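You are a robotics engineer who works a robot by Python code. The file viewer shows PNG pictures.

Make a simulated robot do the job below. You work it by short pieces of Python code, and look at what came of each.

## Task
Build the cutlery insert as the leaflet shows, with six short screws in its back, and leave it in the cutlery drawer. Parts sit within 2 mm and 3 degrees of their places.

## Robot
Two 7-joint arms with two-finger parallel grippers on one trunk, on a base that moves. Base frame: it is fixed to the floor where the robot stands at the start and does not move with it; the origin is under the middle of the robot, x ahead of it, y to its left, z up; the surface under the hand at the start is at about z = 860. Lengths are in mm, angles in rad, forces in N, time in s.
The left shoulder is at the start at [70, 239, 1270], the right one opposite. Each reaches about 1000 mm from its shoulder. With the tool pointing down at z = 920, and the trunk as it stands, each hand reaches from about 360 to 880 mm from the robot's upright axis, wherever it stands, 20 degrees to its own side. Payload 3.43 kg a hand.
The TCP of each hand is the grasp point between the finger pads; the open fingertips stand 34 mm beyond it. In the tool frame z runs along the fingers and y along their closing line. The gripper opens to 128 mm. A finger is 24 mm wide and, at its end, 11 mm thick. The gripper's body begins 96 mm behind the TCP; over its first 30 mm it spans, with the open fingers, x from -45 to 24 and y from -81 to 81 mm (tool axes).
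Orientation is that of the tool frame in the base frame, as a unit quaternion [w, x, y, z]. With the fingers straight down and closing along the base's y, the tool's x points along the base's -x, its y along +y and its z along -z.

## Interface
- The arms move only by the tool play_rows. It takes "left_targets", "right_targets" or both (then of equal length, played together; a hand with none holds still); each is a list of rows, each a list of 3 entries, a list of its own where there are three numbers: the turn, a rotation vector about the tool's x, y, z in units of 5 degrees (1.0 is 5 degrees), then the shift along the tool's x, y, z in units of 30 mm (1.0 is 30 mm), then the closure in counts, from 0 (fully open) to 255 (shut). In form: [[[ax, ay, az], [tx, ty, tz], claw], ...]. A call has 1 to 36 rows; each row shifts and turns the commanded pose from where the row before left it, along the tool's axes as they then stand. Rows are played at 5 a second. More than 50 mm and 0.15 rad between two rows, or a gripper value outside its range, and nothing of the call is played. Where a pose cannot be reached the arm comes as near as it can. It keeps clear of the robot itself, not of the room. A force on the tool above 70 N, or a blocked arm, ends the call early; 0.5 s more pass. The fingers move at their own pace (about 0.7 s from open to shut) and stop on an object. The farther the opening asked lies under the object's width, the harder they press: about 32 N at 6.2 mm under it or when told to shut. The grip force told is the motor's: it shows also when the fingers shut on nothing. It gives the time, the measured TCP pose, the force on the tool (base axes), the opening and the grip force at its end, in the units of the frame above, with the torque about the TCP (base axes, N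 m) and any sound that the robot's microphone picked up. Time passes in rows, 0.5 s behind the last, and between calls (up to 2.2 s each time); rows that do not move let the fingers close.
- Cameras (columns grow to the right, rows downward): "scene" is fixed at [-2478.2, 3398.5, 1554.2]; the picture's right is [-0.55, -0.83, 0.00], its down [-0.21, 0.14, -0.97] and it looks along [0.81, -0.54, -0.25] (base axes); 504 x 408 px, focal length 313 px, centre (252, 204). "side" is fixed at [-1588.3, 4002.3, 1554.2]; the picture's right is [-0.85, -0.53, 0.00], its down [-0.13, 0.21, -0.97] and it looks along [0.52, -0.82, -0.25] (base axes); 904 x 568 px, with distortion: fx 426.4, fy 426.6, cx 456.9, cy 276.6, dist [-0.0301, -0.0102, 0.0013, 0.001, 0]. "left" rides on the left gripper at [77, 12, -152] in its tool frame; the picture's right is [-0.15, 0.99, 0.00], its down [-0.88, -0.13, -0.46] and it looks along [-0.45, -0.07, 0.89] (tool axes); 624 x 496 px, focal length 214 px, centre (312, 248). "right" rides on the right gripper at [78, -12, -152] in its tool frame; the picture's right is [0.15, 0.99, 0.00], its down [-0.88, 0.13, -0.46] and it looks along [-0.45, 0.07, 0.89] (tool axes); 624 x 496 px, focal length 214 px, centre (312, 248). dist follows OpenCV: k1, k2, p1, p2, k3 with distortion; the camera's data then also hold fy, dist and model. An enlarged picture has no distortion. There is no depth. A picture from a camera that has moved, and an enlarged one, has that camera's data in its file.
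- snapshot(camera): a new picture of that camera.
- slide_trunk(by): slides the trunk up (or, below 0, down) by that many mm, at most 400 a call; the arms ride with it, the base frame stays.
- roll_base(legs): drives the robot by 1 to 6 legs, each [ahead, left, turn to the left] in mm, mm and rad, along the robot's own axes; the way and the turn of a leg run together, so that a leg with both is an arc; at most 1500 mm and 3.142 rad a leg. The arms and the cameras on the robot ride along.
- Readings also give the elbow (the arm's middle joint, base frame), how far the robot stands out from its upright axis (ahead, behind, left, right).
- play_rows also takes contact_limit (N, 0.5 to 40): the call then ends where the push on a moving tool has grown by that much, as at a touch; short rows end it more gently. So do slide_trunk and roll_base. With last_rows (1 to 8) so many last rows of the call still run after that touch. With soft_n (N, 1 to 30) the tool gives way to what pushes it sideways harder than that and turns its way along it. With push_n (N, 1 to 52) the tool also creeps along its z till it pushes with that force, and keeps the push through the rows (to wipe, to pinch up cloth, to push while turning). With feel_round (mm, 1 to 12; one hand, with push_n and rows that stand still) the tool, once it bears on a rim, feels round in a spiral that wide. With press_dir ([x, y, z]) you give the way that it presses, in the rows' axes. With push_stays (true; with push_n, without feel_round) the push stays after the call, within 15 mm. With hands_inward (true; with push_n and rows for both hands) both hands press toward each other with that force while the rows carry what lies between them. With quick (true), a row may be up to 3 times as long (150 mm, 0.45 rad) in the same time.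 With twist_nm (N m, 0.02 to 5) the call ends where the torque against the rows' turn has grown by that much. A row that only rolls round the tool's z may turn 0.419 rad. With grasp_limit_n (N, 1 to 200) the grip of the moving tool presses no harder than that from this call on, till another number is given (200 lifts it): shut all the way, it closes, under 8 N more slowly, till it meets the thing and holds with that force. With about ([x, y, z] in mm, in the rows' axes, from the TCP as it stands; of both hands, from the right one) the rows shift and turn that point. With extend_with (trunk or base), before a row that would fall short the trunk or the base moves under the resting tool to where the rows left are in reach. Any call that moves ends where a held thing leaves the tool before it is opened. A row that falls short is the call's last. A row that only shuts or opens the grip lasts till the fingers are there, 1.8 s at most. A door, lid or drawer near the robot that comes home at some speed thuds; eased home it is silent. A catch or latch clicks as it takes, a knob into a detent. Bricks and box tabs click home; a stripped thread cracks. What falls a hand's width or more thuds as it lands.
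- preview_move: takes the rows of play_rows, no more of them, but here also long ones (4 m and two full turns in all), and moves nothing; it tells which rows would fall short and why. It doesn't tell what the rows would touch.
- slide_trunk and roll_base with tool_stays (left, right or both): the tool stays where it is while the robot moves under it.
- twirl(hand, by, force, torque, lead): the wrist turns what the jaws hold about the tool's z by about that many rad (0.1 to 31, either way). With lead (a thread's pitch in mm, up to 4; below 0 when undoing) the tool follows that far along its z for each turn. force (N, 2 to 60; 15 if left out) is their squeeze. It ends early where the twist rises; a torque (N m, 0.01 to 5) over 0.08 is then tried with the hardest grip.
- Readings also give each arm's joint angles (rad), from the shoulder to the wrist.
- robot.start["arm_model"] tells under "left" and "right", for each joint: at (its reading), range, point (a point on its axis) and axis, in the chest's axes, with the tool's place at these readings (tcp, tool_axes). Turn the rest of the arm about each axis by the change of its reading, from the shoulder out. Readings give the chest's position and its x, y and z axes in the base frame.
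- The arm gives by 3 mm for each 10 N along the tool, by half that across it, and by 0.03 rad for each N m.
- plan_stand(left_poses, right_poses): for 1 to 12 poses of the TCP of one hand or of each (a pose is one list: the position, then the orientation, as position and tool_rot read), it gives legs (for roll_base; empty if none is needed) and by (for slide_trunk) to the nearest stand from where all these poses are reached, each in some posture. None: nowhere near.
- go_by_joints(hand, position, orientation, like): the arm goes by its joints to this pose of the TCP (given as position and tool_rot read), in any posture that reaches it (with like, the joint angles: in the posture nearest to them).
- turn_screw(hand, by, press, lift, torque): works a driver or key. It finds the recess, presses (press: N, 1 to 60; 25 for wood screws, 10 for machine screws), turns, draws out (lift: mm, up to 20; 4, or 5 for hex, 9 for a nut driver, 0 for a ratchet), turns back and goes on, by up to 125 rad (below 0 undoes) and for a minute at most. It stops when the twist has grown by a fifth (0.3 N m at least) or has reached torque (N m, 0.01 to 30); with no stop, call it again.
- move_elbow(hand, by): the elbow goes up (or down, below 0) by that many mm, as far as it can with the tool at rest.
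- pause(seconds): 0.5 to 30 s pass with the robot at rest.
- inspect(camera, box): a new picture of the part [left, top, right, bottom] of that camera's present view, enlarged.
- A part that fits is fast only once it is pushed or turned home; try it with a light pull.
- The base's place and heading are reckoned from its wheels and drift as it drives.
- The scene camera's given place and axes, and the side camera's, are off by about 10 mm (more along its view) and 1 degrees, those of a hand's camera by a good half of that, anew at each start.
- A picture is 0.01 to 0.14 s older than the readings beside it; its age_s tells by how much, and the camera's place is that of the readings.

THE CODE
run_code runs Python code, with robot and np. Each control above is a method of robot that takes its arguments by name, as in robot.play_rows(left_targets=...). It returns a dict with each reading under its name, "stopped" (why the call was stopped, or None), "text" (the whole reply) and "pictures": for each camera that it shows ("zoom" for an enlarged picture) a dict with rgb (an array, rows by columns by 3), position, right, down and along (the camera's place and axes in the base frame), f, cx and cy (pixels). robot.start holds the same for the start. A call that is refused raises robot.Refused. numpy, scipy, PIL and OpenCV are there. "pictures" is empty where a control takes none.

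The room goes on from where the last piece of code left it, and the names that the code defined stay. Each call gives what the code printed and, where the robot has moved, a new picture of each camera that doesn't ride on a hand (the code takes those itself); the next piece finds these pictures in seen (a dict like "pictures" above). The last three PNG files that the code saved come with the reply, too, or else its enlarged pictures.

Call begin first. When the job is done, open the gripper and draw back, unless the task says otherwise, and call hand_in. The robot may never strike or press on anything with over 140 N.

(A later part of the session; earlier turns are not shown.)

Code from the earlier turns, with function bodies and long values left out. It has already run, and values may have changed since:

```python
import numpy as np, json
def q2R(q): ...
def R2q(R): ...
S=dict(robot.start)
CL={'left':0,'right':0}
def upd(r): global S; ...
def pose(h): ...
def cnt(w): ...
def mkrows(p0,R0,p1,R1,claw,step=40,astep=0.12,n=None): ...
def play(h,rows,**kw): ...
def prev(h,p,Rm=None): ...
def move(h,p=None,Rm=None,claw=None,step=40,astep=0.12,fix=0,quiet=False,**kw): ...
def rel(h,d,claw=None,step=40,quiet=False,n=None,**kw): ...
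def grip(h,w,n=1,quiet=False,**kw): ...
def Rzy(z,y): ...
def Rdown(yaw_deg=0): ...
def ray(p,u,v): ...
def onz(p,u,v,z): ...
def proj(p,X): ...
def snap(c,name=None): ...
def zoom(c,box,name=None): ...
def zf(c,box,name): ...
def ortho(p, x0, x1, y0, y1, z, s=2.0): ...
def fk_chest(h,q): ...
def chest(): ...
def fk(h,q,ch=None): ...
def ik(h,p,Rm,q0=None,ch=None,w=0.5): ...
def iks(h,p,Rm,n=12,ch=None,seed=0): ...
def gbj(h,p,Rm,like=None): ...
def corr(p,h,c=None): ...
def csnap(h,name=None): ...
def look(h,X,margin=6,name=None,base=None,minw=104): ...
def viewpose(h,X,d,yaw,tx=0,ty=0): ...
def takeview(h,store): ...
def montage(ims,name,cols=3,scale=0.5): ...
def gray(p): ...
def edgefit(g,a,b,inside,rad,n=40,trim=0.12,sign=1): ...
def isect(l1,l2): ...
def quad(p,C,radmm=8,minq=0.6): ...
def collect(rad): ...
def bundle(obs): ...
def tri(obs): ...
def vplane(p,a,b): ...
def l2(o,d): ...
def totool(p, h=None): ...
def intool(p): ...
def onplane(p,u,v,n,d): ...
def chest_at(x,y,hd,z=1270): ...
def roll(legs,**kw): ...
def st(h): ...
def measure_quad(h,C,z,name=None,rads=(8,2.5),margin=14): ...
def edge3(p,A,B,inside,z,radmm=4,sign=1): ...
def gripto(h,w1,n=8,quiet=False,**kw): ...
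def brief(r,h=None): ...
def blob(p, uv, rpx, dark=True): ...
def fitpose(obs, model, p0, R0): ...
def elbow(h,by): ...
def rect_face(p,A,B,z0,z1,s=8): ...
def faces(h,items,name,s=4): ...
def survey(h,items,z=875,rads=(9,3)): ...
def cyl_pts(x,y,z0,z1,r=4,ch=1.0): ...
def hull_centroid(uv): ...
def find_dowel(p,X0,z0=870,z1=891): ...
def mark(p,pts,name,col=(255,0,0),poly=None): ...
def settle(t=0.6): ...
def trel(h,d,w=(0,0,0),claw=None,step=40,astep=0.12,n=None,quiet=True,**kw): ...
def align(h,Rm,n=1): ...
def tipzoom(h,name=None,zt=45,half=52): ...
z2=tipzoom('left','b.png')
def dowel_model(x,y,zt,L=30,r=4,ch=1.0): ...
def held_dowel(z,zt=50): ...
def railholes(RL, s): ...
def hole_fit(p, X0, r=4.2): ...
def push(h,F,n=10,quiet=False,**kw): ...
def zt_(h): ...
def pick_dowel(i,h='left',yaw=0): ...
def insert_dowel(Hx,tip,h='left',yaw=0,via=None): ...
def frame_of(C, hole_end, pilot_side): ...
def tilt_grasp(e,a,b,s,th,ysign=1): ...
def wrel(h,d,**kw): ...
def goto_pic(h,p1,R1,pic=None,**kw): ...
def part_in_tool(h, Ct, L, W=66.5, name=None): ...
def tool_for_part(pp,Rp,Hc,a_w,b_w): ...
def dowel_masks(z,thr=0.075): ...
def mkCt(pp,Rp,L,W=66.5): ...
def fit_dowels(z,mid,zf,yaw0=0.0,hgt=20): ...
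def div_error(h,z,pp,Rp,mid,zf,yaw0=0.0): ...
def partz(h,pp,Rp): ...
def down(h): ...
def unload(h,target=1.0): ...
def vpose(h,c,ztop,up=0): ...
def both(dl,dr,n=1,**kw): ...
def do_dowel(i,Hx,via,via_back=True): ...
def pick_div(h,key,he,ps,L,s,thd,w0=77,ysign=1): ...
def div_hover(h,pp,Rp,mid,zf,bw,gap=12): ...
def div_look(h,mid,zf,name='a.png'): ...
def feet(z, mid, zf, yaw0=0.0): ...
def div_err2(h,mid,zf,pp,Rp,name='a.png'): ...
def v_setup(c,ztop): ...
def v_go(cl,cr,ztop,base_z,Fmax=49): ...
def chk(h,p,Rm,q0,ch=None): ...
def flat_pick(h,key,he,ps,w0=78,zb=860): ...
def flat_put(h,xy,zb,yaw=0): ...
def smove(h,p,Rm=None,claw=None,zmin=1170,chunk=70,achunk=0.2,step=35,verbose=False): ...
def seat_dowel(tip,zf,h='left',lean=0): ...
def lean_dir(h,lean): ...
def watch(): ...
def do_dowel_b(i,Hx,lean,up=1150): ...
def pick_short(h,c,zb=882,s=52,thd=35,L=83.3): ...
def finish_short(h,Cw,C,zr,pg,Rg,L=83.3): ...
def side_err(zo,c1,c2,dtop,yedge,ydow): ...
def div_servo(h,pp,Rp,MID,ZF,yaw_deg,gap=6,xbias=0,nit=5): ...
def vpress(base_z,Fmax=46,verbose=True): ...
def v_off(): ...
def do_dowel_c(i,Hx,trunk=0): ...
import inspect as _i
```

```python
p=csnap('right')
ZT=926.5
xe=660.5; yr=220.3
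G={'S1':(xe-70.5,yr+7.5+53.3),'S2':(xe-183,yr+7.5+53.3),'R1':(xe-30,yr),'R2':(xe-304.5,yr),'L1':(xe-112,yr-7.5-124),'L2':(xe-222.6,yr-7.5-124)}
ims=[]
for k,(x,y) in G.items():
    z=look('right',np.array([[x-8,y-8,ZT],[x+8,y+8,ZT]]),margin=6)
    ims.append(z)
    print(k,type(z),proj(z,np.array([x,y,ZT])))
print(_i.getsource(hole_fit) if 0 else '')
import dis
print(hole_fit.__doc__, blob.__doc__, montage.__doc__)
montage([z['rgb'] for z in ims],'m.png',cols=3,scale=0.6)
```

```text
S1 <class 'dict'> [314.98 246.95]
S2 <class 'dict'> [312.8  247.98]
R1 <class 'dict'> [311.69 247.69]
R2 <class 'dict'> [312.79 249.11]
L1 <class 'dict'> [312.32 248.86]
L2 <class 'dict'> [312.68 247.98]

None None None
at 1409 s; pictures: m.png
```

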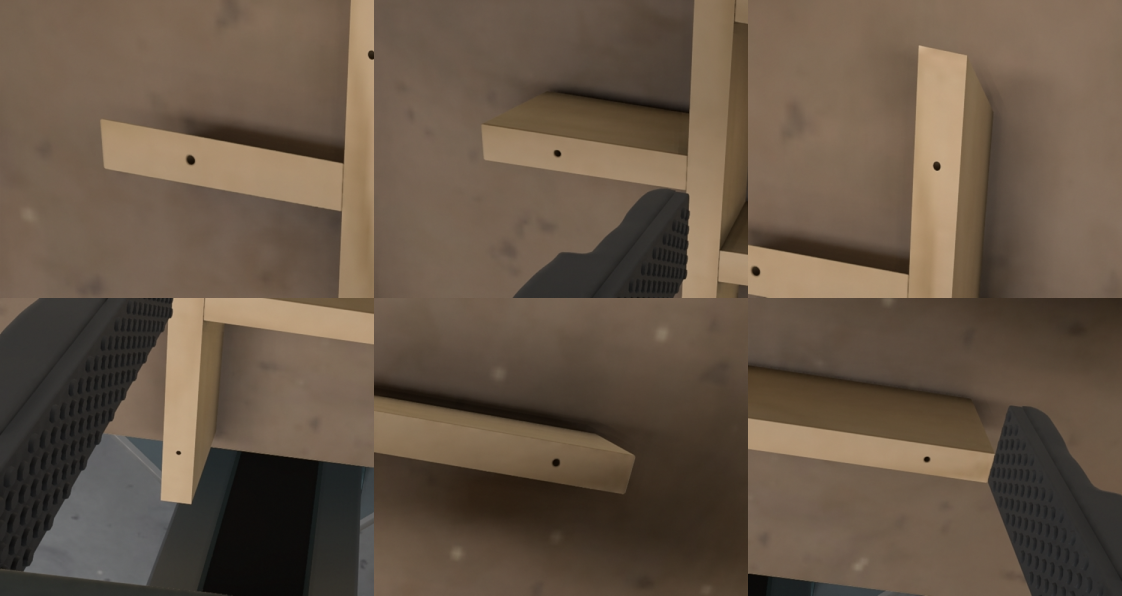

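```python
import cv2
from PIL import Image
from scipy import ndimage as ndi
def rectify(p,c,half=8,s=10.0,z=None):
    # image rows: -x (top = +x), cols: -y (left = +y)
    z=c[2] if z is None else z
    n=int(2*half*s)+1
    a=(np.arange(n)-(n-1)/2)/s
    X=np.stack([np.repeat((c[0]-a)[:,None],n,1),np.repeat((c[1]-a)[None,:],n,0),np.full((n,n),z)],-1)
    d=X-np.array(p['position'])
    zc=d@np.array(p['along']); u=p['cx']+p['f']*(d@np.array(p['right']))/zc; v=p['cy']+p['f']*(d@np.array(p['down']))/zc
    u0,v0=proj(p,X[n//2,n//2]); du=u0-u[n//2,n//2]; dv=v0-v[n//2,n//2]
    return cv2.remap(np.ascontiguousarray(p['rgb']),(u+du).astype('f4'),(v+dv).astype('f4'),cv2.INTER_CUBIC),X,(du,dv)
def darkspot(p,c,half=6,s=10.0,d0=3.0):
    im,X,_=rectify(p,c,half,s)
    g=im.astype(float).mean(2)
    dog=ndi.gaussian_filter(g,d0*s*0.25)/(ndi.gaussian_filter(g,d0*s*0.6)+5)
    i,j=np.unravel_index(np.argmin(dog),dog.shape)
    ii,jj=np.indices(g.shape); rr=np.hypot(ii-i,jj-j)/s
    bg=np.median(g[(rr>d0*0.5+0.8)&(rr<d0*0.5+2)]); lo=np.percentile(g[rr<d0*0.35],50)
    m=g<(bg+lo)/2
    lab,_=ndi.label(m); m=ndi.binary_fill_holes(lab==lab[i,j])
    return X[m].mean(0), 2*np.sqrt(m.sum()/np.pi)/s, im
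FH={}
for (k,(x,y)),z in zip(G.items(),ims):
    c,d,im=darkspot(z,np.array([x,y,ZT]))
    FH[k]=c; print(k,np.round(c,1),round(d,2),np.round(c[:2]-[x,y],1))
print(rectify(ims[0],FH['S1'])[2])
```

```text
S1 [586.5 280.8 926.5] 2.91 [-3.5 -0.3]
S2 [475.4 283.  926.5] 2.83 [-2.1  1.9]
R1 [625.9 219.6 926.5] 2.46 [-4.6 -0.7]
R2 [352.3 224.7 926.5] 2.31 [-3.7  4.4]
L1 [543.2  89.7 926.5] 2.25 [-5.3  0.9]
L2 [432.2  91.6 926.5] 1.41 [-5.7  2.8]
(np.float64(0.0), np.float64(0.0))
at 1409 s; pictures: none, as the robot has not moved
```

```python
am=robot.start['arm_model']['left']
print([j['range'] for j in am['joints']] if 'joints' in am else am)
print(S['left_joint angles'],S['chest position'],S['trunk travel left (down, up)'],S['robot x, y, heading'])
for y in (1,-1):
    R=Rzy([1,0,0],[0,0,y])
    print(y, robot.plan_stand(left_poses=[[360,535,879]+R2q(R),[250,535,879]+R2q(R),[330,400,1080]+R2q(R)])['text'])
```

```text
{'at': [-0.62535, 2.20959, 0.59533, 2.11691, 1.95233, -1.20742, 0.8519], 'range': [[-1.15192, 2.96706], [-0.40143, 2.56563], [-2.56563, 2.56563], [0.03491, 2.51327], [-2.86234, 2.86234], [-2.00713, 2.00713], [-3.00197, 3.00197]], 'point': [[65.3, 162.0, 0.8], [65.3, 238.2, 0.8], [110.0, 341.3, 63.2], [244.7, 571.0, 205.0], [336.9, 512.0, 178.7], [478.5, 351.3, 98.1], [478.9, 351.3, 43.1]], 'axis': [[0.0, -1.0, -0.001], [0.8129, 0.0006, -0.5825], [-0.3473, -0.8023, -0.4855], [0.0686, 0.4946, -0.8664], [-0.6188, 0.7023, 0.3519], [-0.7518, -0.6593, -0.0062], [-0.0072, -0.0013, 1.0]], 'slides': [False, False, False, False, False, False, False], 'tcp': [480.2, 351.6, -137.9], 'tool_axes': [[-1.0, -0.0011, -0.0072], [-0.0011, 1.0, 0.0012], [0.0072, 0.0013, -1.0]]}
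[2.047, 1.129, -1.883, 1.932, 1.798, -1.611, 0.775] [-1.5, 201.3, 1279.7] [-757.0, 183.0] [-5.7, 198.1, -0.001]
1 legs: [[-75.0, 0.0, 0.0]]
by: 100.0
-1 legs: [[-75.0, 0.0, 0.0]]
by: 100.0
at 1409 s; pictures: scene, side
```

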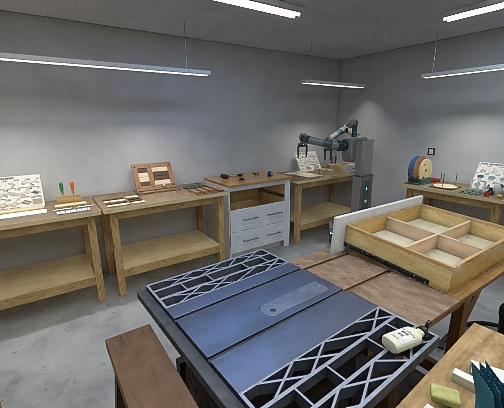

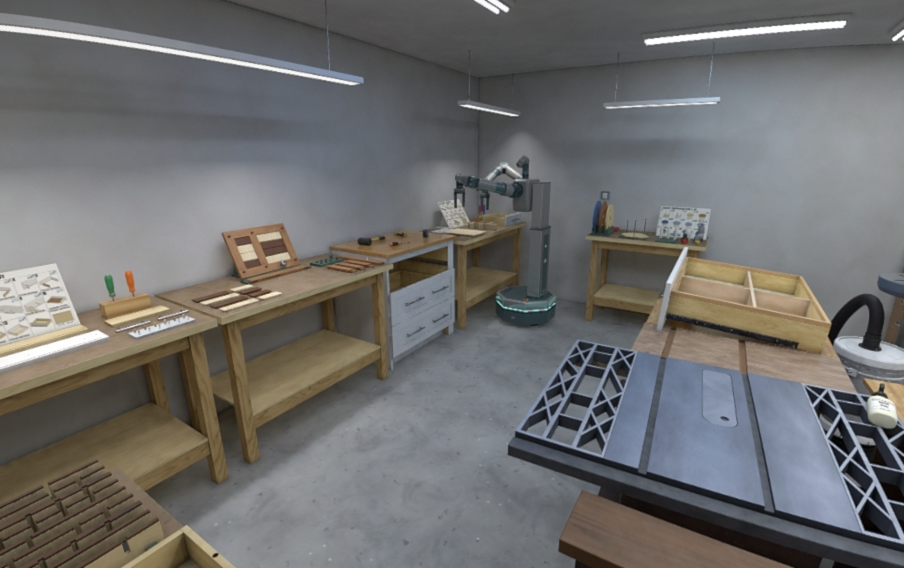

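```python
np.set_printoptions(precision=2,suppress=True,linewidth=160)
c0,C0=chest()
RU=Rzy([1,0,0],[0,0,1]); RD=Rzy([1,0,0],[0,0,-1])
print('RU x',RU[:,0],'RD x',RD[:,0])
Rq=Rzy([1,0,0],[0,1,0]); print('y=+y x',Rq[:,0])
for dx,dy,dz in [(-300,0,0),(-300,0,-100),(-350,50,-100)]:
    ch=(c0+[dx,dy,dz],C0)
    print('---',dx,dy,dz)
    for R,n in((RU,'U'),(RD,'D')):
        for P in ([250,535,879],[350,185,930]):
            o=iks('left',np.array(P,float),R,n=14,ch=ch)
            for m,q,e in o[:3]: print(n,P,round(m,2),q,np.round(e))
```

```text
RU x [0. 1. 0.] RD x [ 0. -1.  0.]
y=+y x [ 0.  0. -1.]
--- -300 0 0
U [250, 535, 879] 0.54 [ 0.45  1.02 -1.43  1.97 -1.12 -1.2   0.52] [-122.  789. 1057.]
U [250, 535, 879] 0.5 [ 0.83  1.   -1.94  1.97  2.1   1.42 -2.5 ] [ -53.  783. 1098.]
U [250, 535, 879] 0.33 [-0.28  0.15  0.13  1.97 -2.53  0.15  1.14] [-323.  508.  865.]
U [350, 185, 930] 0.46 [ 0.27  0.06 -0.86  1.71 -1.11 -0.93 -0.33] [-100.  440.  872.]
U [350, 185, 930] 0.09 [ 0.95  0.24 -1.79  1.71  2.48  1.62 -2.91] [ 104.  509. 1027.]
U [350, 185, 930] 0.01 [-0.02 -0.39 -0.28  1.71 -1.17 -0.3  -0.81] [-211.  267.  887.]
D [250, 535, 879] 0.52 [ 0.91  0.98 -2.05  1.97 -1.02 -1.47 -2.47] [ -38.  779. 1107.]
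D [250, 535, 879] 0.47 [ 0.77  1.01 -1.85  1.97 -1.06 -1.38 -2.53] [ -66.  786. 1091.]
D [250, 535, 879] 0.44 [ 0.67  1.02 -1.72  1.97 -1.08 -1.32 -2.56] [ -84.  788. 1080.]
D [350, 185, 930] 0.32 [ 1.01  0.22 -1.88  1.71  2.54  1.67  0.3 ] [ 119.  502. 1047.]
D [350, 185, 930] 0.24 [ 0.23  0.02 -0.78  1.71 -1.14 -0.85  2.76] [-118.  423.  867.]
D [350, 185, 930] 0.05 [-0.   -0.35 -0.33  1.71  1.95  0.35 -0.75] [-206.  282.  881.]
--- -300 0 -100
U [250, 535, 879] 0.28 [ 0.54  1.14 -1.38  2.23 -0.94 -1.2   0.34] [-125.  816. 1005.]
U [250, 535, 879] 0.28 [-0.18 -0.04  0.34  2.23  0.66 -0.57 -2.12] [-283.  434.  753.]
U [250, 535, 879] 0.24 [-0.13 -0.16  0.44  2.23 -2.35  0.68  0.81] [-262.  385.  754.]
U [350, 185, 930] 0.51 [ 0.45  0.11 -0.96  1.91 -0.88 -1.18 -0.52] [-34. 461. 801.]
U [350, 185, 930] 0.11 [ 1.25  0.22 -1.93  1.91  2.76  1.81 -2.86] [ 164.  502. 1036.]
U [350, 185, 930] 0.01 [ 1.72 -0.17 -2.56  1.91  0.23 -1.87  1.07] [ 183.  350. 1217.]
D [250, 535, 879] 0.28 [ 0.89  1.14 -1.81  2.23  2.21  1.35  0.45] [ -80.  816. 1042.]
D [250, 535, 879] 0.28 [-0.17 -0.08  0.37  2.23 -2.44  0.6  -2.19] [-277.  419.  753.]
D [250, 535, 879] 0.28 [-0.21  0.06  0.26  2.23  0.52 -0.5   1.22] [-295.  473.  755.]
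D [350, 185, 930] 0.32 [ 0.99  0.27 -1.61  1.91  2.54  1.65 -0.01] [114. 523. 946.]
D [350, 185, 930] 0.11 [ 0.73  0.24 -1.3   1.91 -0.75 -1.46  2.89] [ 52. 512. 870.]
D [350, 185, 930] 0.08 [ 0.09 -0.32 -0.44  1.91  2.27  0.62 -1.09] [-172.  290.  782.]
--- -350 50 -100
U [250, 535, 879] 0.36 [ 0.46  0.95 -1.15  2.16 -0.84 -1.11  0.13] [-154.  822.  942.]
U [250, 535, 879] 0.36 [-0.04  0.54 -0.34  2.16 -0.63 -0.64 -0.52] [-271.  702.  806.]
U [250, 535, 879] 0.14 [-0.03 -0.27  0.37  2.16  0.65 -0.66 -2.37] [-268.  388.  763.]
U [350, 185, 930] 0.41 [ 0.56  0.01 -0.98  1.69 -0.88 -1.15 -0.44] [-44. 466. 826.]
U [350, 185, 930] 0.07 [ 1.19  0.13 -1.8   1.69  2.74  1.65 -2.93] [ 109.  513. 1013.]
U [350, 185, 930] 0.04 [ 1.71 -0.23 -2.52  1.69  0.27 -1.7   1.  ] [ 127.  375. 1210.]
D [250, 535, 879] 0.36 [-0.08  0.43 -0.22  2.16 -0.49 -0.56  2.4 ] [-286.  660.  786.]
D [250, 535, 879] 0.28 [ 1.04  0.97 -1.89  2.16 -0.8  -1.41 -2.72] [ -62.  826. 1034.]
D [250, 535, 879] 0.26 [ 1.33  0.87 -2.3   2.15  2.41  1.59  0.6 ] [  -3.  800. 1088.]
D [350, 185, 930] 0.48 [ 0.68  0.07 -1.14  1.69  2.34  1.27 -0.32] [ -7. 492. 854.]
D [350, 185, 930] 0.1 [ 0.76  0.11 -1.25  1.69 -0.75 -1.35  2.91] [ 18. 505. 876.]
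D [350, 185, 930] 0.05 [ 0.24 -0.35 -0.48  1.69  2.12  0.65 -0.88] [-164.  328.  801.]
at 1409 s; pictures: none, as the robot has not moved
```

```python
smove('right',[520,-60,1170],Rdown(-120),zmin=1200)
st('right')
roll([[-285,30,0]])
st('left'); st('right')
```

```text
q [2.169, 0.843, -2.002, 2.019, -1.21, 1.438, 0.019] elbow [321.8, -340.3, 1442.4] out [593.0, 299.0, 693.0, 619.0]
t=1419.0 stop=None
 left p=[240.0, 630.4, 1150.8] z=[-0.0, -0.002, -1.0] y=[0.004, 1.0, -0.002] F=[0.2, -1.3, 0.1] T=[0.03, -0.01, -0.01] w=127.2 g=0.0
 right p=[235.6, -31.2, 1170.2] z=[-0.002, -0.001, -1.0] y=[0.867, -0.498, -0.001] F=[0.5, 0.6, 0.4] T=[0.02, 0.01, -0.02] w=100.2 g=0.0
[-288.5, 230.7, 0.002] [594.0, 299.0, 693.0, 619.0]
  q [2.047, 1.127, -1.883, 1.93, 1.798, -1.611, 0.773] elbow [-29.7, 842.7, 1367.1] out [594.0, 299.0, 693.0, 619.0]
  q [2.169, 0.841, -2.002, 2.019, -1.21, 1.44, 0.019] elbow [42.0, -307.3, 1443.9] out [594.0, 299.0, 693.0, 619.0]
at 1419 s; pictures: scene, side
```

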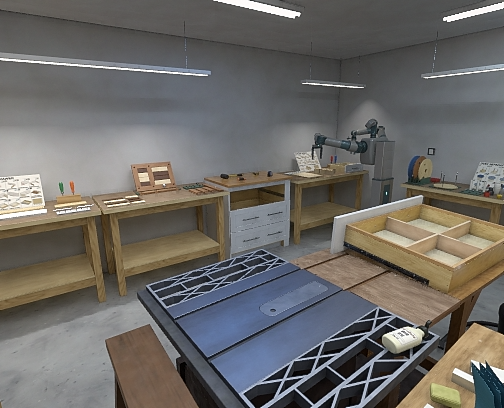

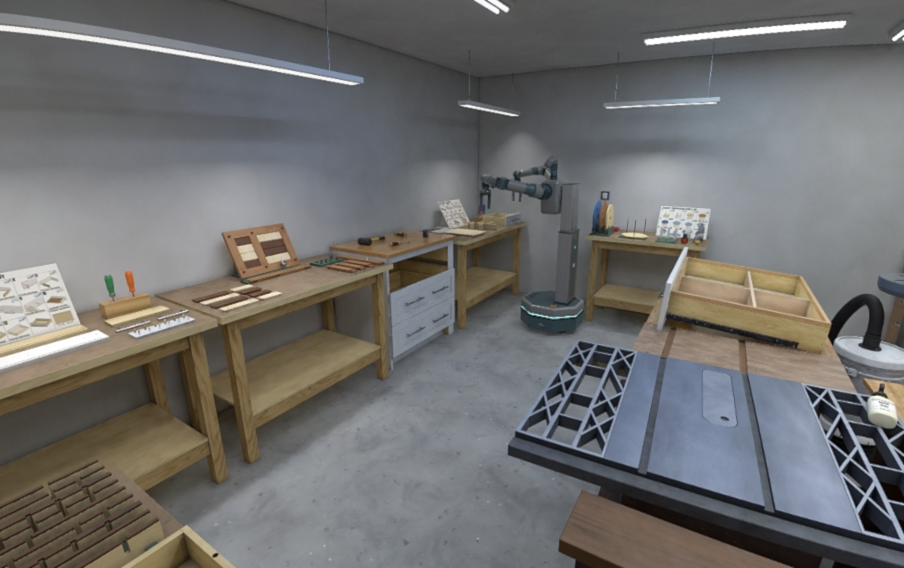

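```python
q=chk('left',[220,550,1030],RD,[0.8,1.0,-1.9,1.97,-1.05,-1.4,-2.5])
q2=chk('left',[360,535,880],RD,q)
q3=chk('left',[340,450,1080],RD,q)
q4=chk('left',[340,450,1080],RU,q3+np.array([0,0,0,0,0,0,3.1]))
q5=chk('left',[350,185,935],RU,q4)
# other family
qa=chk('left',[220,550,1030],RU,[0.83,1.,-1.94,1.97,2.1,1.42,-2.5])
qb=chk('left',[350,185,935],RD,[1.01,0.22,-1.88,1.71,2.54,1.67,0.3])
```

```text
left [ 220  550 1030] [ 0.93  1.2  -1.87  2.45 -0.92 -1.45 -2.81] err 0.0 0.0 margin 0.06 elbow [ -77.  855. 1162.]
left [360 535 880] [ 0.89  0.88 -1.83  1.8  -0.92 -1.28 -2.52] err 0.0 0.0 margin 0.48 elbow [   7.  777. 1086.]
left [ 340  450 1080] [ 1.14  0.88 -1.72  2.31 -0.55 -1.49 -2.98] err 0.0 0.0 margin 0.02 elbow [  50.  776. 1150.]
left [ 340  450 1080] [ 1.13  0.88 -1.71  2.31 -0.55 -1.49  0.15] err 0.0 0.0 margin 0.21 elbow [  49.  777. 1148.]
left [350 185 935] [ 0.84  0.19 -1.66  1.71 -0.75 -1.59  0.1 ] err 0.0 0.0 margin 0.42 elbow [ 96. 518. 991.]
left [ 220  550 1030] [ 0.97  1.2  -1.91  2.45  2.22  1.46 -2.8 ] err 0.0 0.0 margin 0.06 elbow [ -73.  855. 1165.]
left [350 185 935] [ 1.    0.16 -1.87  1.71  2.55  1.72  0.26] err 0.0 0.0 margin 0.29 elbow [ 136.  506. 1040.]
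at 1419 s; pictures: none, as the robot has not moved
```

```python
r=upd(robot.slide_trunk(by=50)); brief(r)
gripto('left',40,3,quiet=True)
move('left',[200,600,1120],Rdown(0))
q=chk('left',[215,560,1000],RD,[0.9,1.1,-1.9,2.2,-1.0,-1.45,-2.6])
gbj('left',[215,560,1000],RD,like=q)
p=csnap('left','l.png')
```

```text
t=1420.2 stop=None
 left p=[240.4, 631.8, 1201.0] z=[-0.0, -0.002, -1.0] y=[0.004, 1.0, -0.002] F=[0.1, 0.3, -0.8] T=[0.02, 0.01, 0.0] w=127.2 g=0.1
 right p=[234.8, -30.5, 1219.9] z=[0.001, -0.002, -1.0] y=[0.867, -0.498, 0.002] F=[0.3, 0.0, -0.1] T=[-0.02, 0.04, 0.0] w=100.2 g=0.1
t=1423.2 stop=None
 left p=[200.4, 598.2, 1121.1] z=[-0.002, 0.0, -1.0] y=[0.002, 1.0, -0.0] F=[-1.3, 0.7, -0.5] T=[-0.01, 0.01, -0.01] w=40.0 g=0.0
left [ 215  560 1000] [ 0.85  1.13 -1.95  2.26 -1.05 -1.48 -2.65] err 0.0 0.0 margin 0.26 elbow [ -69.  842. 1181.]
t=1428.6 stop=None
 left p=[215.1, 560.3, 999.7] z=[1.0, 0.0, -0.004] y=[-0.004, 0.0, -1.0] F=[0.2, -0.1, 0.2] T=[-0.03, 0.0, 0.0] w=40.0 g=0.0
[0.841, 1.133, -1.943, 2.267, -1.054, -1.475, -2.665] [-72.6, 846.3, 1181.8]
at 1429 s; pictures: scene, side, l.png
```

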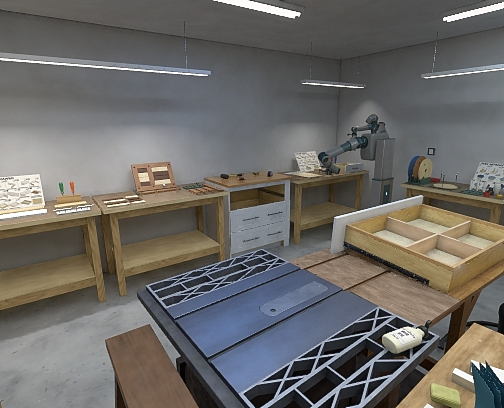

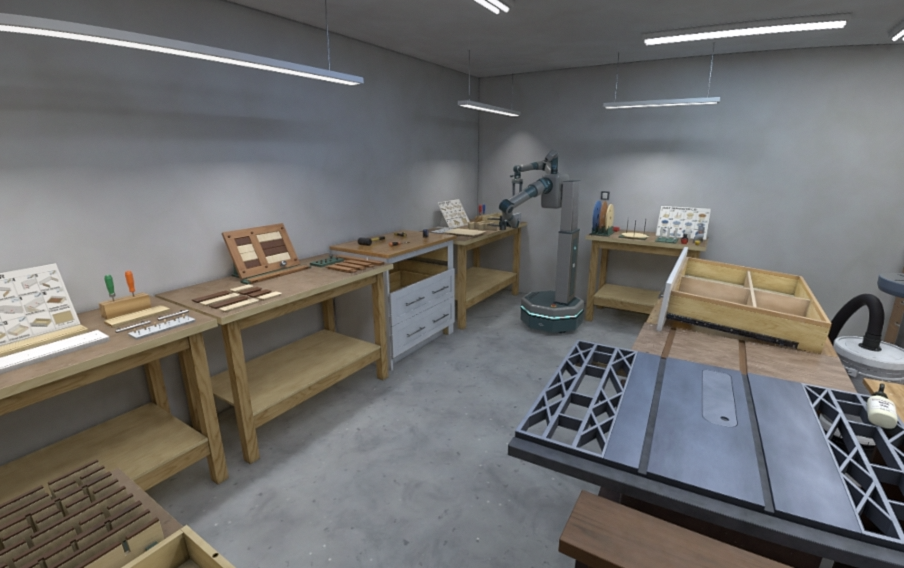

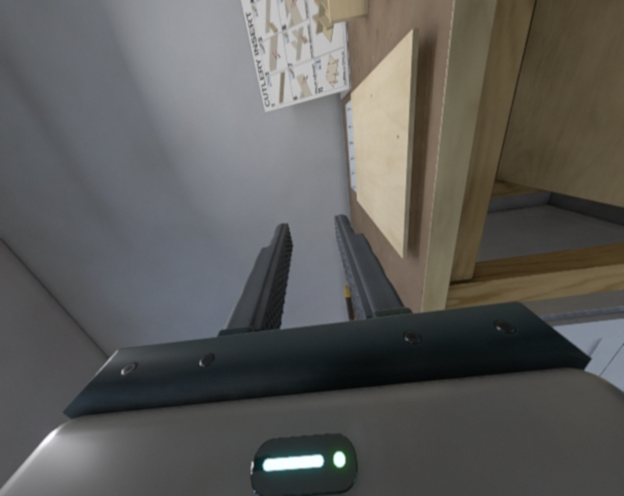

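```python
p_hi=csnap('left')
zh=look('left',np.array([[334,409,882],[334,661,882],[668,409,882],[668,661,882]]),margin=12,name='a.png')
move('left',[235,560,885],RD,step=25,fix=1)
st('left')
p=csnap('left','l.png')
z=look('left',np.array([[334,409,882],[334,661,882],[305,500,850]]),margin=8,name='b.png')
```

```text
t=1431.0 stop=None
 left p=[235.4, 561.5, 883.6] z=[1.0, 0.005, 0.001] y=[0.001, -0.001, -1.0] F=[-0.7, 0.1, -0.2] T=[-0.02, -0.04, 0.0] w=40.0 g=0.1
  q [0.703, 0.96, -1.916, 1.902, -1.126, -1.471, -2.466] elbow [-51.9, 803.3, 1117.9] out [593.0, 299.0, 654.0, 619.0]
at 1431 s; pictures: scene, side, a.png, l.png, b.png
```

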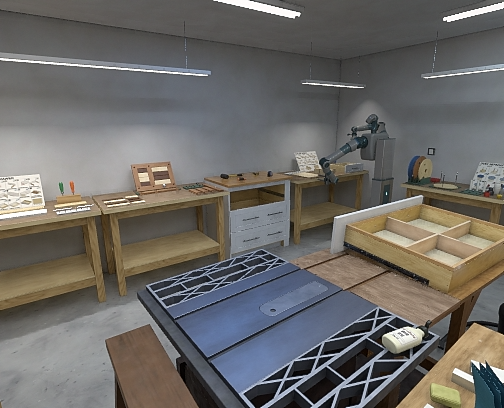

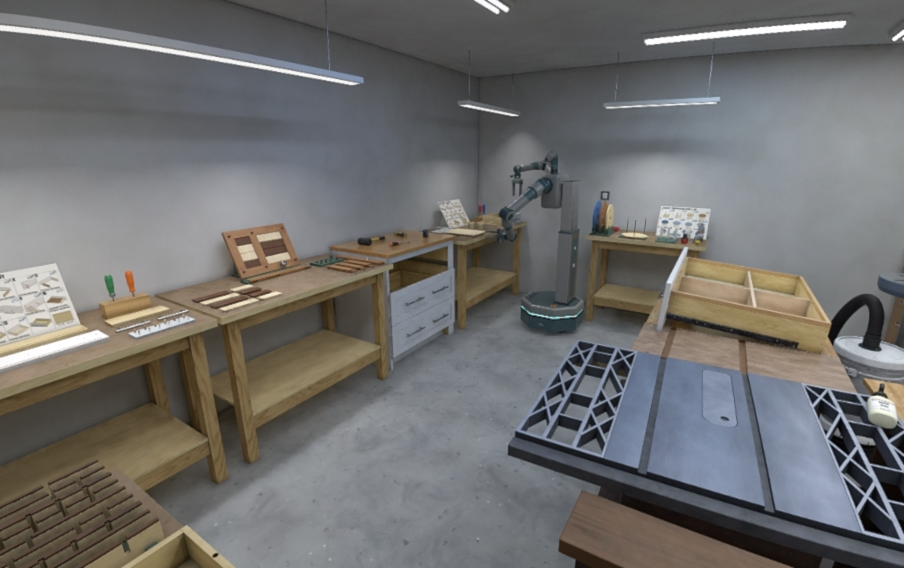

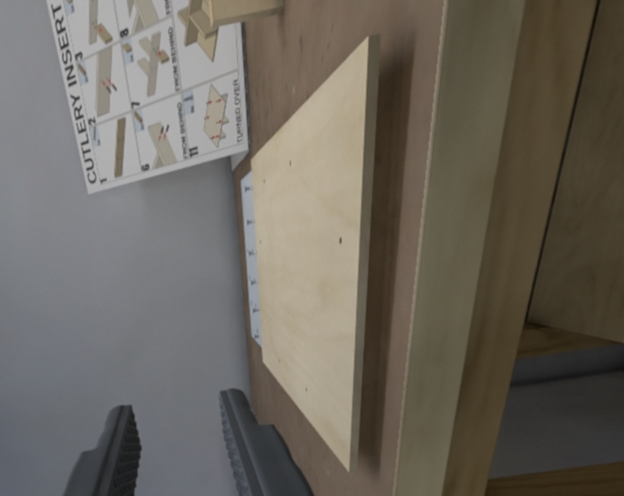

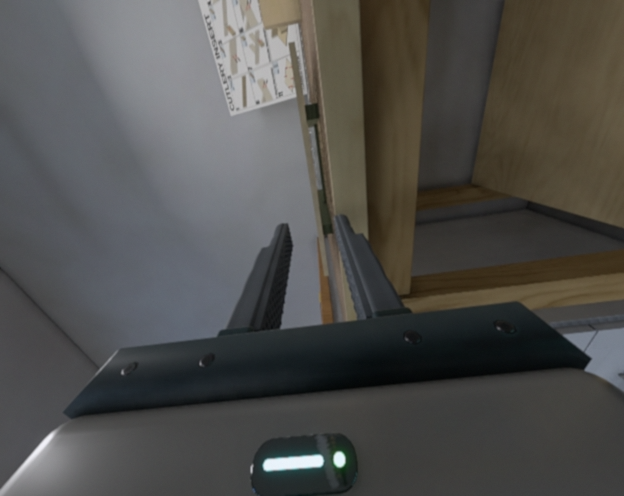

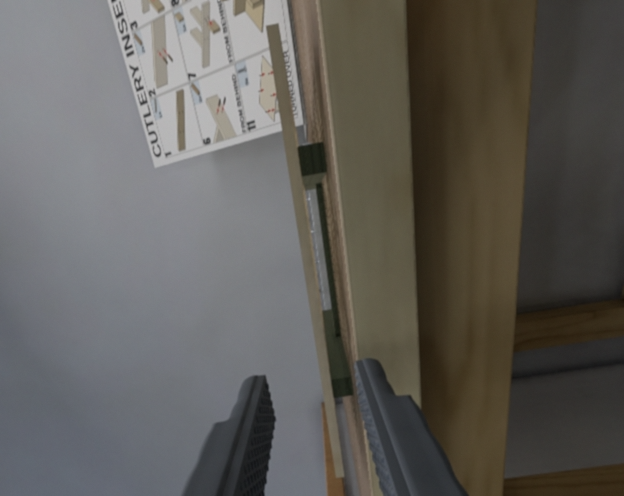

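```python
def show(p,box,name,k=3):
    l,t,r_,b=box; im=Image.fromarray(p['rgb'][t:b,l:r_]).resize(((r_-l)*k,(b-t)*k),Image.BICUBIC); im.save(name)
# corners: high view zh, low view z
print(tri([(zh,370,35),(z,267,26)]), tri([(zh,380,40),(z,278,24)]))
print(tri([(zh,336,456),(z,337,478)]))
for uv in [(267,26),(278,24),(337,478),(343,476)]: print(uv,onplane(z,*uv,np.array([1.,0,0]),334.))
z2=look('left',np.array([[334,500,890],[334,560,855]]),margin=2,name='b.png')
print(z2['f'],z2['position'])
```

```text
Traceback (most recent call last):
  File "code142", line 4, in <module>
    print(tri([(zh,370,35),(z,267,26)]), tri([(zh,380,40),(z,278,24)]))
          ~~~^^^^^^^^^^^^^^^^^^^^^^^^^^
  File "code20", line 4, in tri
    for p,(u,v) in obs:
        ^^^^^^^
ValueError: too many values to unpack (expected 2)
at 1431 s; pictures: none, as the robot has not moved
```

```python
print(tri([(zh,(370,35)),(z,(267,26))]), tri([(zh,(380,40)),(z,(278,24))]))
print(tri([(zh,(336,456)),(z,(337,478))]))
for uv in [(267,26),(278,24),(337,478),(343,476)]: print(uv,onplane(z,*uv,np.array([1.,0,0]),334.))
z2=look('left',np.array([[334,500,890],[334,560,855]]),margin=2,name='b.png')
print(z2['f'],z2['position'])
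```

```text
(array([340.34, 411.18, 880.17]), [0.22, 0.22]) (array([339.69, 412.79, 875.19]), [1.43, 1.43])
(array([355.54, 665.48, 885.45]), [7.43, 7.43])
(267, 26) [334.   412.83 879.99]
(278, 24) [334.   412.99 875.04]
(337, 478) [334.   659.08 883.13]
(343, 476) [334.   658.09 878.66]
1284.1 [ 89.18 485.42 873.44]
at 1431 s; pictures: b.png
```

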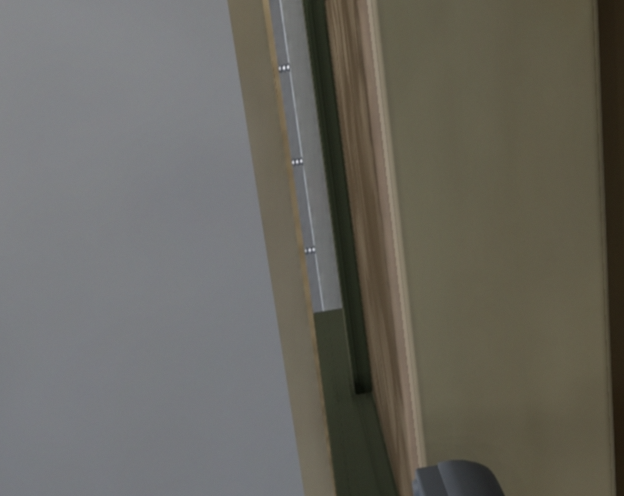

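```python
nx=np.array([1.,0,0])
g=z2['rgb'].astype(float)
for v in (60,250,440):
    row=ndi.gaussian_filter(g,(2,1,0))[v]; d=np.linalg.norm(np.diff(row,axis=0),axis=1)
    pk=[u for u in range(200,440) if d[u]>2.5 and d[u]==d[u-3:u+4].max()]
    print(v,[(u,round(float(onplane(z2,u+.5,v,nx,337.)[2]),1),round(float(onplane(z2,u+.5,v,nx,305.)[2]),1)) for u in pk])
print('crossbar/batten corner',onz(z2,372,392,860.), 'batten near end', onz(z,327,171,860.),onz(z,324,143,860.))
print(totool(z2))
```

```text
60 [(236, 881.7, 880.7), (270, 875.9, 875.6), (276, 874.8, 874.7), (286, 873.1, 873.2), (309, 869.1, 869.7), (317, 867.8, 868.5), (323, 866.7, 867.6), (331, 865.4, 866.4), (340, 863.8, 865.0), (347, 862.6, 864.0), (363, 859.8, 861.6), (373, 858.1, 860.1), (382, 856.5, 858.7)]
250 [(265, 882.3, 881.1), (297, 876.4, 876.0), (303, 875.3, 875.0), (308, 874.4, 874.2), (314, 873.3, 873.3), (334, 869.6, 870.1), (355, 865.7, 866.7), (365, 863.9, 865.1), (370, 863.0, 864.3), (379, 861.3, 862.9), (385, 860.2, 861.9), (394, 858.5, 860.5), (402, 857.1, 859.2)]
440 [(295, 882.7, 881.5), (329, 876.0, 875.7), (384, 865.1, 866.2), (392, 863.6, 864.8), (398, 862.4, 863.8), (405, 861.0, 862.6), (415, 859.0, 860.9), (423, 857.4, 859.5)]
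crossbar/batten corner [555.23 621.82 860.  ] batten near end [376.57 469.27 860.  ] [368.99 456.09 860.  ]
(array([236.22, 561.35, 883.62]), array([[ 0.,  0.,  1.],
       [-1., -0.,  0.],
       [ 0., -1.,  0.]]))
at 1431 s; pictures: none, as the robot has not moved
```

```python
zt=zoom('left',[305,190,409,273],'a.png'); zt=corr(zt,'left') if 0 else zt
zt=look('left',np.array([pose('left')[0]+pose('left')[1]@np.array(v) for v in ([12,20,36],[12,40,-40])]),margin=8,name='a.png')
it=intool(zt)
print(it['position'],it['f'])
pts=[[12,20,34],[12,31,34],[12,31,0],[12,37,0],[12,37,-30],[12,20,0],[12,20,-30]]
print([np.round(proj(it,np.array(q,float))) for q in pts])
mark(it,[np.array(q,float) for q in pts],'a.png')
```

```text
[  75.4    10.16 -147.31] 1278.9
[array([167., 139.]), array([241., 127.]), array([282., 213.]), array([331., 205.]), array([392., 313.]), array([194., 227.]), array([227., 338.])]
at 1431 s; pictures: a.png
```

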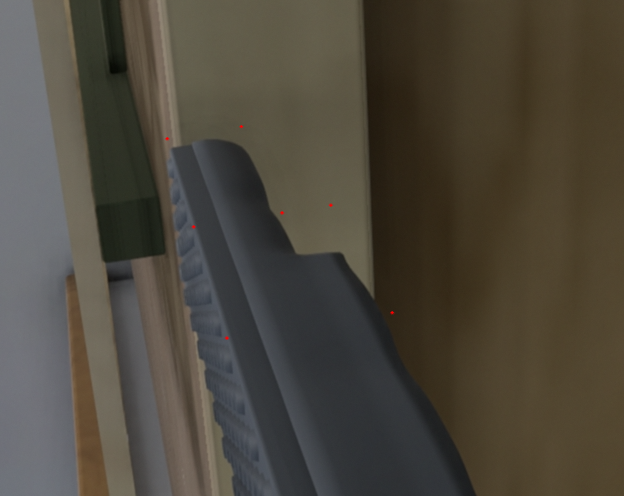

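```python
for xx in (12,11,10):
    print(xx,[np.round(onplane(it,u,v,nx,xx),1)[1:].tolist() for u,v in [(172,148),(240,146),(270,205),(297,254),(343,255),(375,300),(410,375),(470,485),(285,496),(225,340)]])
```

```text
12 [[20.3, 29.7], [29.6, 26.0], [30.0, 3.1], [30.5, -12.5], [35.3, -14.6], [36.0, -26.6], [35.5, -42.7], [35.5, -61.0], [20.9, -58.9], [19.8, -30.4]]
11 [[20.4, 32.5], [29.9, 28.7], [30.3, 5.4], [30.8, -10.4], [35.7, -12.5], [36.5, -24.7], [35.9, -41.0], [35.9, -59.7], [21.0, -57.5], [19.9, -28.5]]
10 [[20.6, 35.3], [30.2, 31.4], [30.6, 7.8], [31.2, -8.2], [36.1, -10.5], [36.9, -22.8], [36.3, -39.4], [36.3, -58.3], [21.2, -56.1], [20.1, -26.7]]
at 1431 s; pictures: none, as the robot has not moved
```

```python
th=np.radians(8); Rt=Rzy([np.cos(th),0,-np.sin(th)],[0,0,-1])
Pg=np.array([337,540,874.7])-Rt@np.array([0,11,16.]); print(Pg)
move('left',Pg+[-60,0,8],Rt,claw=cnt(22),step=20,fix=1)
move('left',Pg+[-24,0,2],Rt,step=10,contact_limit=4)
settle()
def edge_z():
    z2=look('left',np.array([[334,520,890],[334,560,855]]),margin=2,name='b.png')
    pt,Rm=totool(z2)
    print('tool',pt,Rm[:,2])
    return z2,pt,Rm
z2,pt,Rm=edge_z()
mark(z2,[np.array([337,y,zz]) for y in (500,510,520,530,540) for zz in (882,876)]+[np.array([305,y,860.3]) for y in (500,510,520,530)]+[pt+Rm@np.array(v) for v in ([11,11,34],[11,21.7,34],[11,-11,34])],'b.png')
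```

```text
[322.69 540.   887.82]
t=1432.7 stop=None
 left p=[262.2, 540.2, 896.7] z=[0.99, -0.003, -0.141] y=[-0.141, 0.001, -0.99] F=[0.4, 0.3, 0.5] T=[0.01, 0.01, -0.02] w=21.4 g=0.1
t=1434.7 stop=None
 left p=[297.9, 539.4, 890.5] z=[0.99, 0.006, -0.14] y=[-0.14, 0.002, -0.99] F=[0.1, -0.2, 0.0] T=[-0.02, 0.04, -0.01] w=21.4 g=0.1
tool [298.72 538.85 891.73] [ 0.99  0.01 -0.14]
at 1435 s; pictures: scene, side, b.png
```

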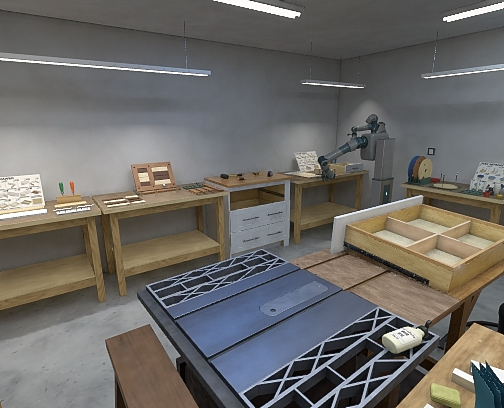

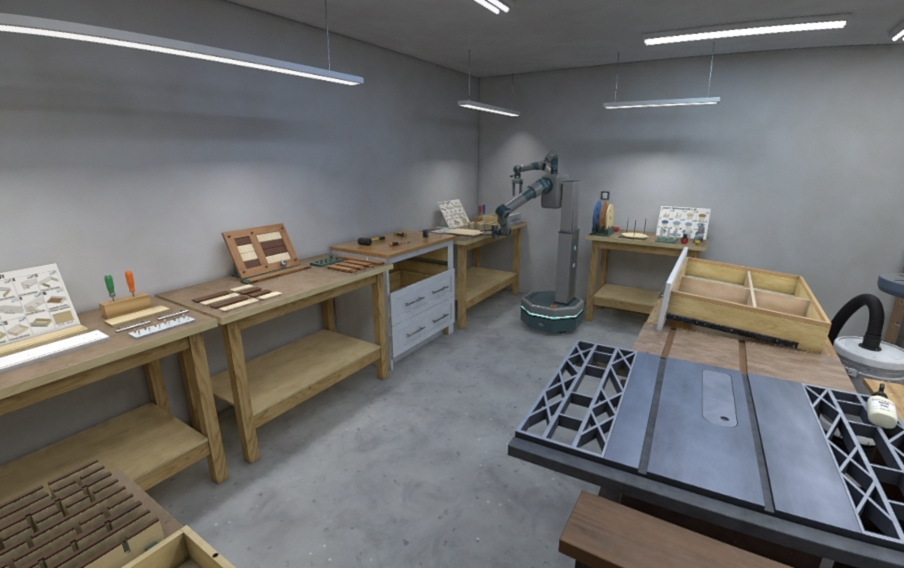

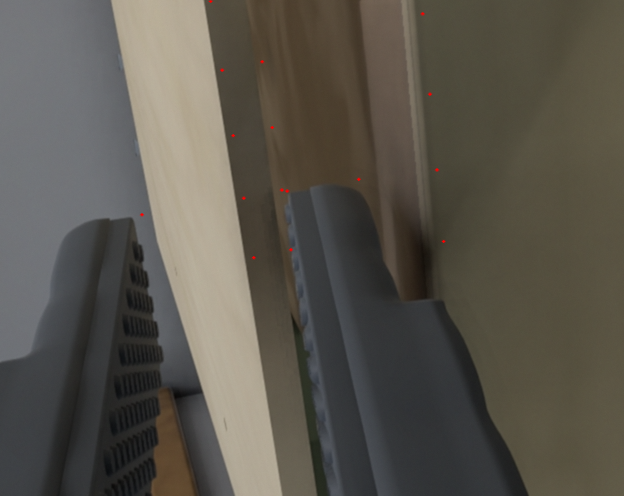

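```python
wrel('left',[24,0,-2.7],step=3,contact_limit=3,quiet=False)
settle(); print(S['left_mean force'])
z2,pt,Rm=edge_z()
```

```text
t=1437.6 stop=None
 left p=[321.8, 541.8, 887.9] z=[0.99, 0.006, -0.14] y=[-0.14, 0.002, -0.99] F=[-0.2, 1.2, 0.4] T=[-0.01, 0.01, -0.01] w=21.4 g=0.0
[0.01, 0.18, -0.23]
tool [322.3  541.2  889.68] [ 0.99  0.01 -0.14]
at 1438 s; pictures: scene, side, b.png
```

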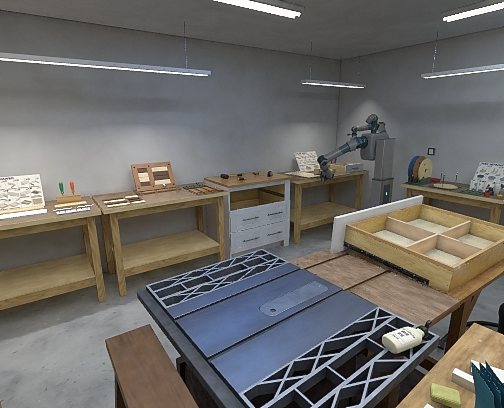

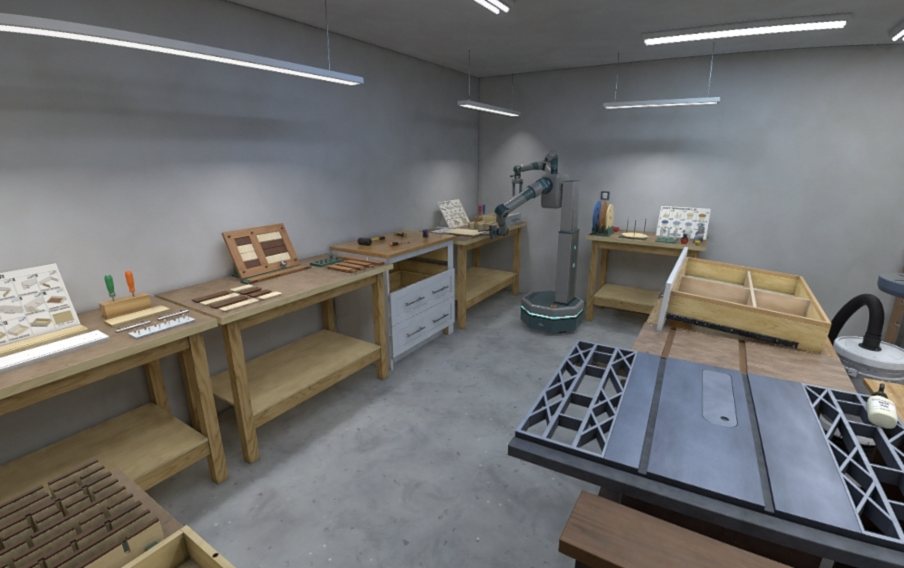

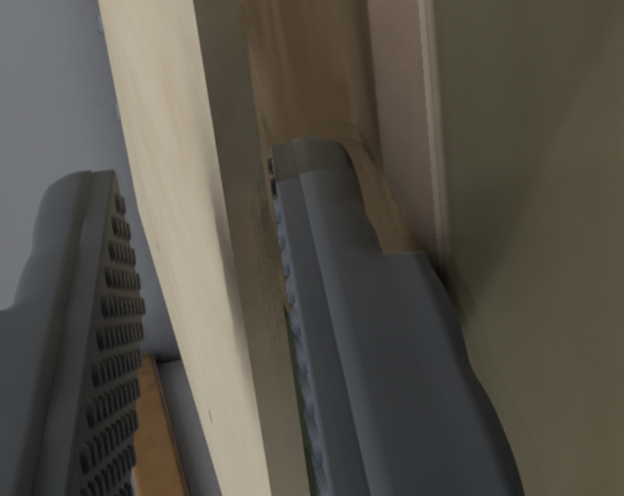

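```python
def move_c(h,p,Rm,w1,n,**kw):
    p0,R0=pose(h); rows=mkrows(p0,R0,p,Rm,0,n=n); c0=CL[h]; c1=cnt(w1)
    for k,r_ in enumerate(rows): r_[2]=float(c0+(c1-c0)*(k+1)/n)
    r=play(h,rows,**kw); brief(r,h); return r
wrel('left',[0,0,4],step=2); settle(); print(S['left_mean force'])
move_c('left',[321.5,541.8,884.5],RD,8,14,contact_limit=8)
gripto('left',0,4)
settle(); brief(S,'left')
z2,pt,Rm=edge_z()
```

```text
[-0.42, -0.45, -1.2]
t=1442.9 stop=None
 left p=[320.7, 538.2, 885.3] z=[1.0, -0.003, -0.003] y=[-0.003, 0.001, -1.0] F=[0.1, -0.6, -1.7] T=[-0.04, 0.07, -0.02] w=7.6 g=0.6
t=1444.5 stop=None
 left p=[321.8, 540.1, 883.0] z=[1.0, -0.003, -0.005] y=[-0.005, -0.003, -1.0] F=[0.2, 0.5, 0.9] T=[0.08, 0.29, 0.01] w=5.6 g=32.1
 extra {'left_mean force': [-0.22, 0.1, -0.38], 'right_mean force': [-0.05, -0.04, 0.01]}
t=1445.1 stop=None
 left p=[321.5, 540.2, 883.0] z=[1.0, -0.003, -0.005] y=[-0.005, -0.003, -1.0] F=[-0.1, -0.3, 0.6] T=[0.17, 0.27, -0.02] w=5.6 g=32.1
 extra {'left_mean force': [0.57, 0.42, -0.27], 'right_mean force': [-0.19, 0.24, -0.02]}
tool [322.49 539.9  884.67] [ 1.    0.   -0.01]
at 1445 s; pictures: scene, side, b.png
```

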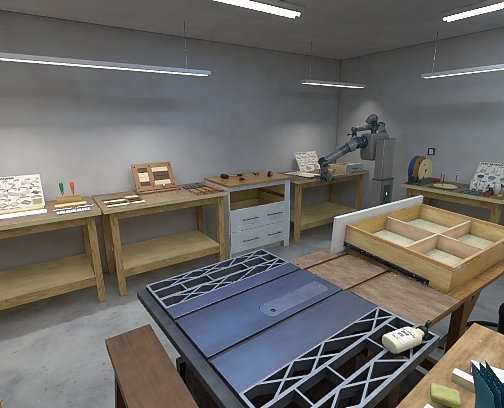

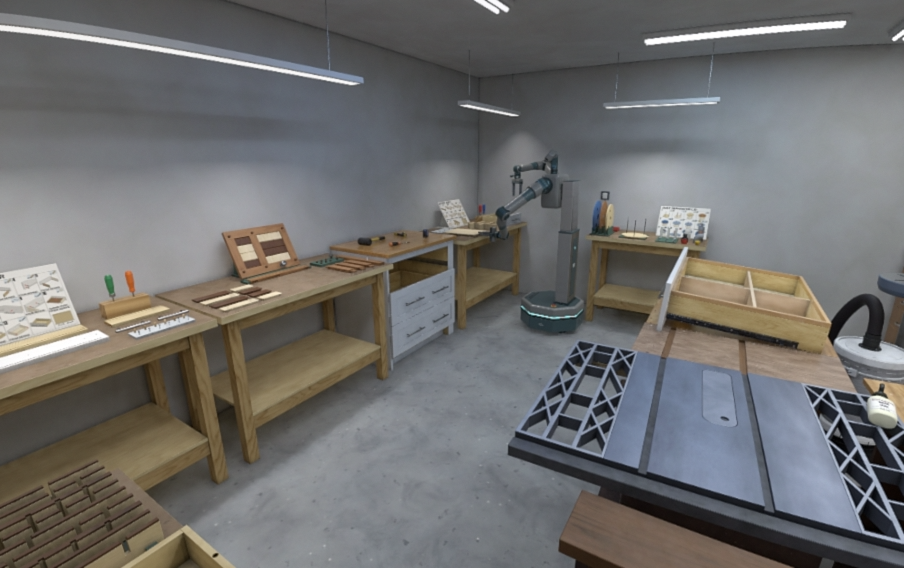

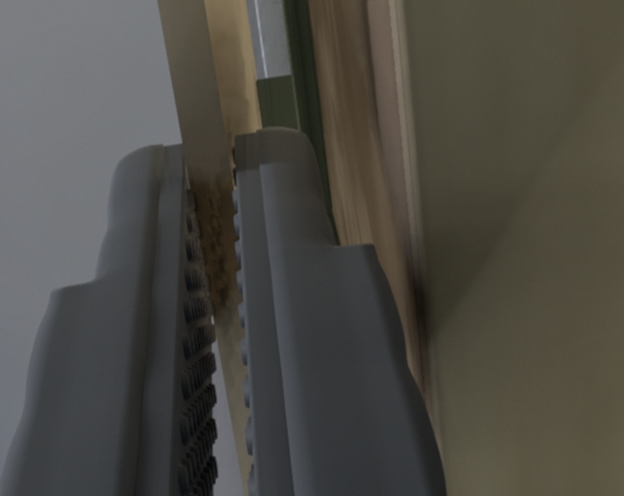

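```python
wrel('left',[0,0,4],step=2); settle(); brief(S,'left')
wrel('left',[-66,0,0],step=5,contact_limit=6,quiet=False); settle(); brief(S,'left')
p=csnap('left','l.png')
z2=look('left',np.array([[270,450,890],[334,600,855],[380,450,860]]),margin=2,name='b.png')
```

```text
t=1446.6 stop=None
 left p=[321.4, 539.3, 886.4] z=[1.0, 0.0, -0.012] y=[-0.012, 0.0, -1.0] F=[0.1, 0.1, -2.9] T=[0.03, 0.49, 0.04] w=5.6 g=31.9
 extra {'left_mean force': [-0.16, 0.1, -2.86], 'right_mean force': [0.42, -0.34, 0.16]}
t=1449.9 stop=None
 left p=[256.1, 540.1, 885.6] z=[1.0, -0.001, 0.001] y=[0.001, 0.001, -1.0] F=[-0.3, -0.4, -2.8] T=[0.0, 0.53, 0.02] w=5.6 g=32.2
t=1450.5 stop=None
 left p=[255.9, 540.0, 885.5] z=[1.0, -0.001, 0.001] y=[0.001, 0.001, -1.0] F=[0.4, -0.2, -3.3] T=[-0.01, 0.47, 0.0] w=5.6 g=32.0
 extra {'left_mean force': [0.0, -0.06, -2.99], 'right_mean force': [0.48, -0.17, 0.07]}
at 1450 s; pictures: scene, side, l.png, b.png
```

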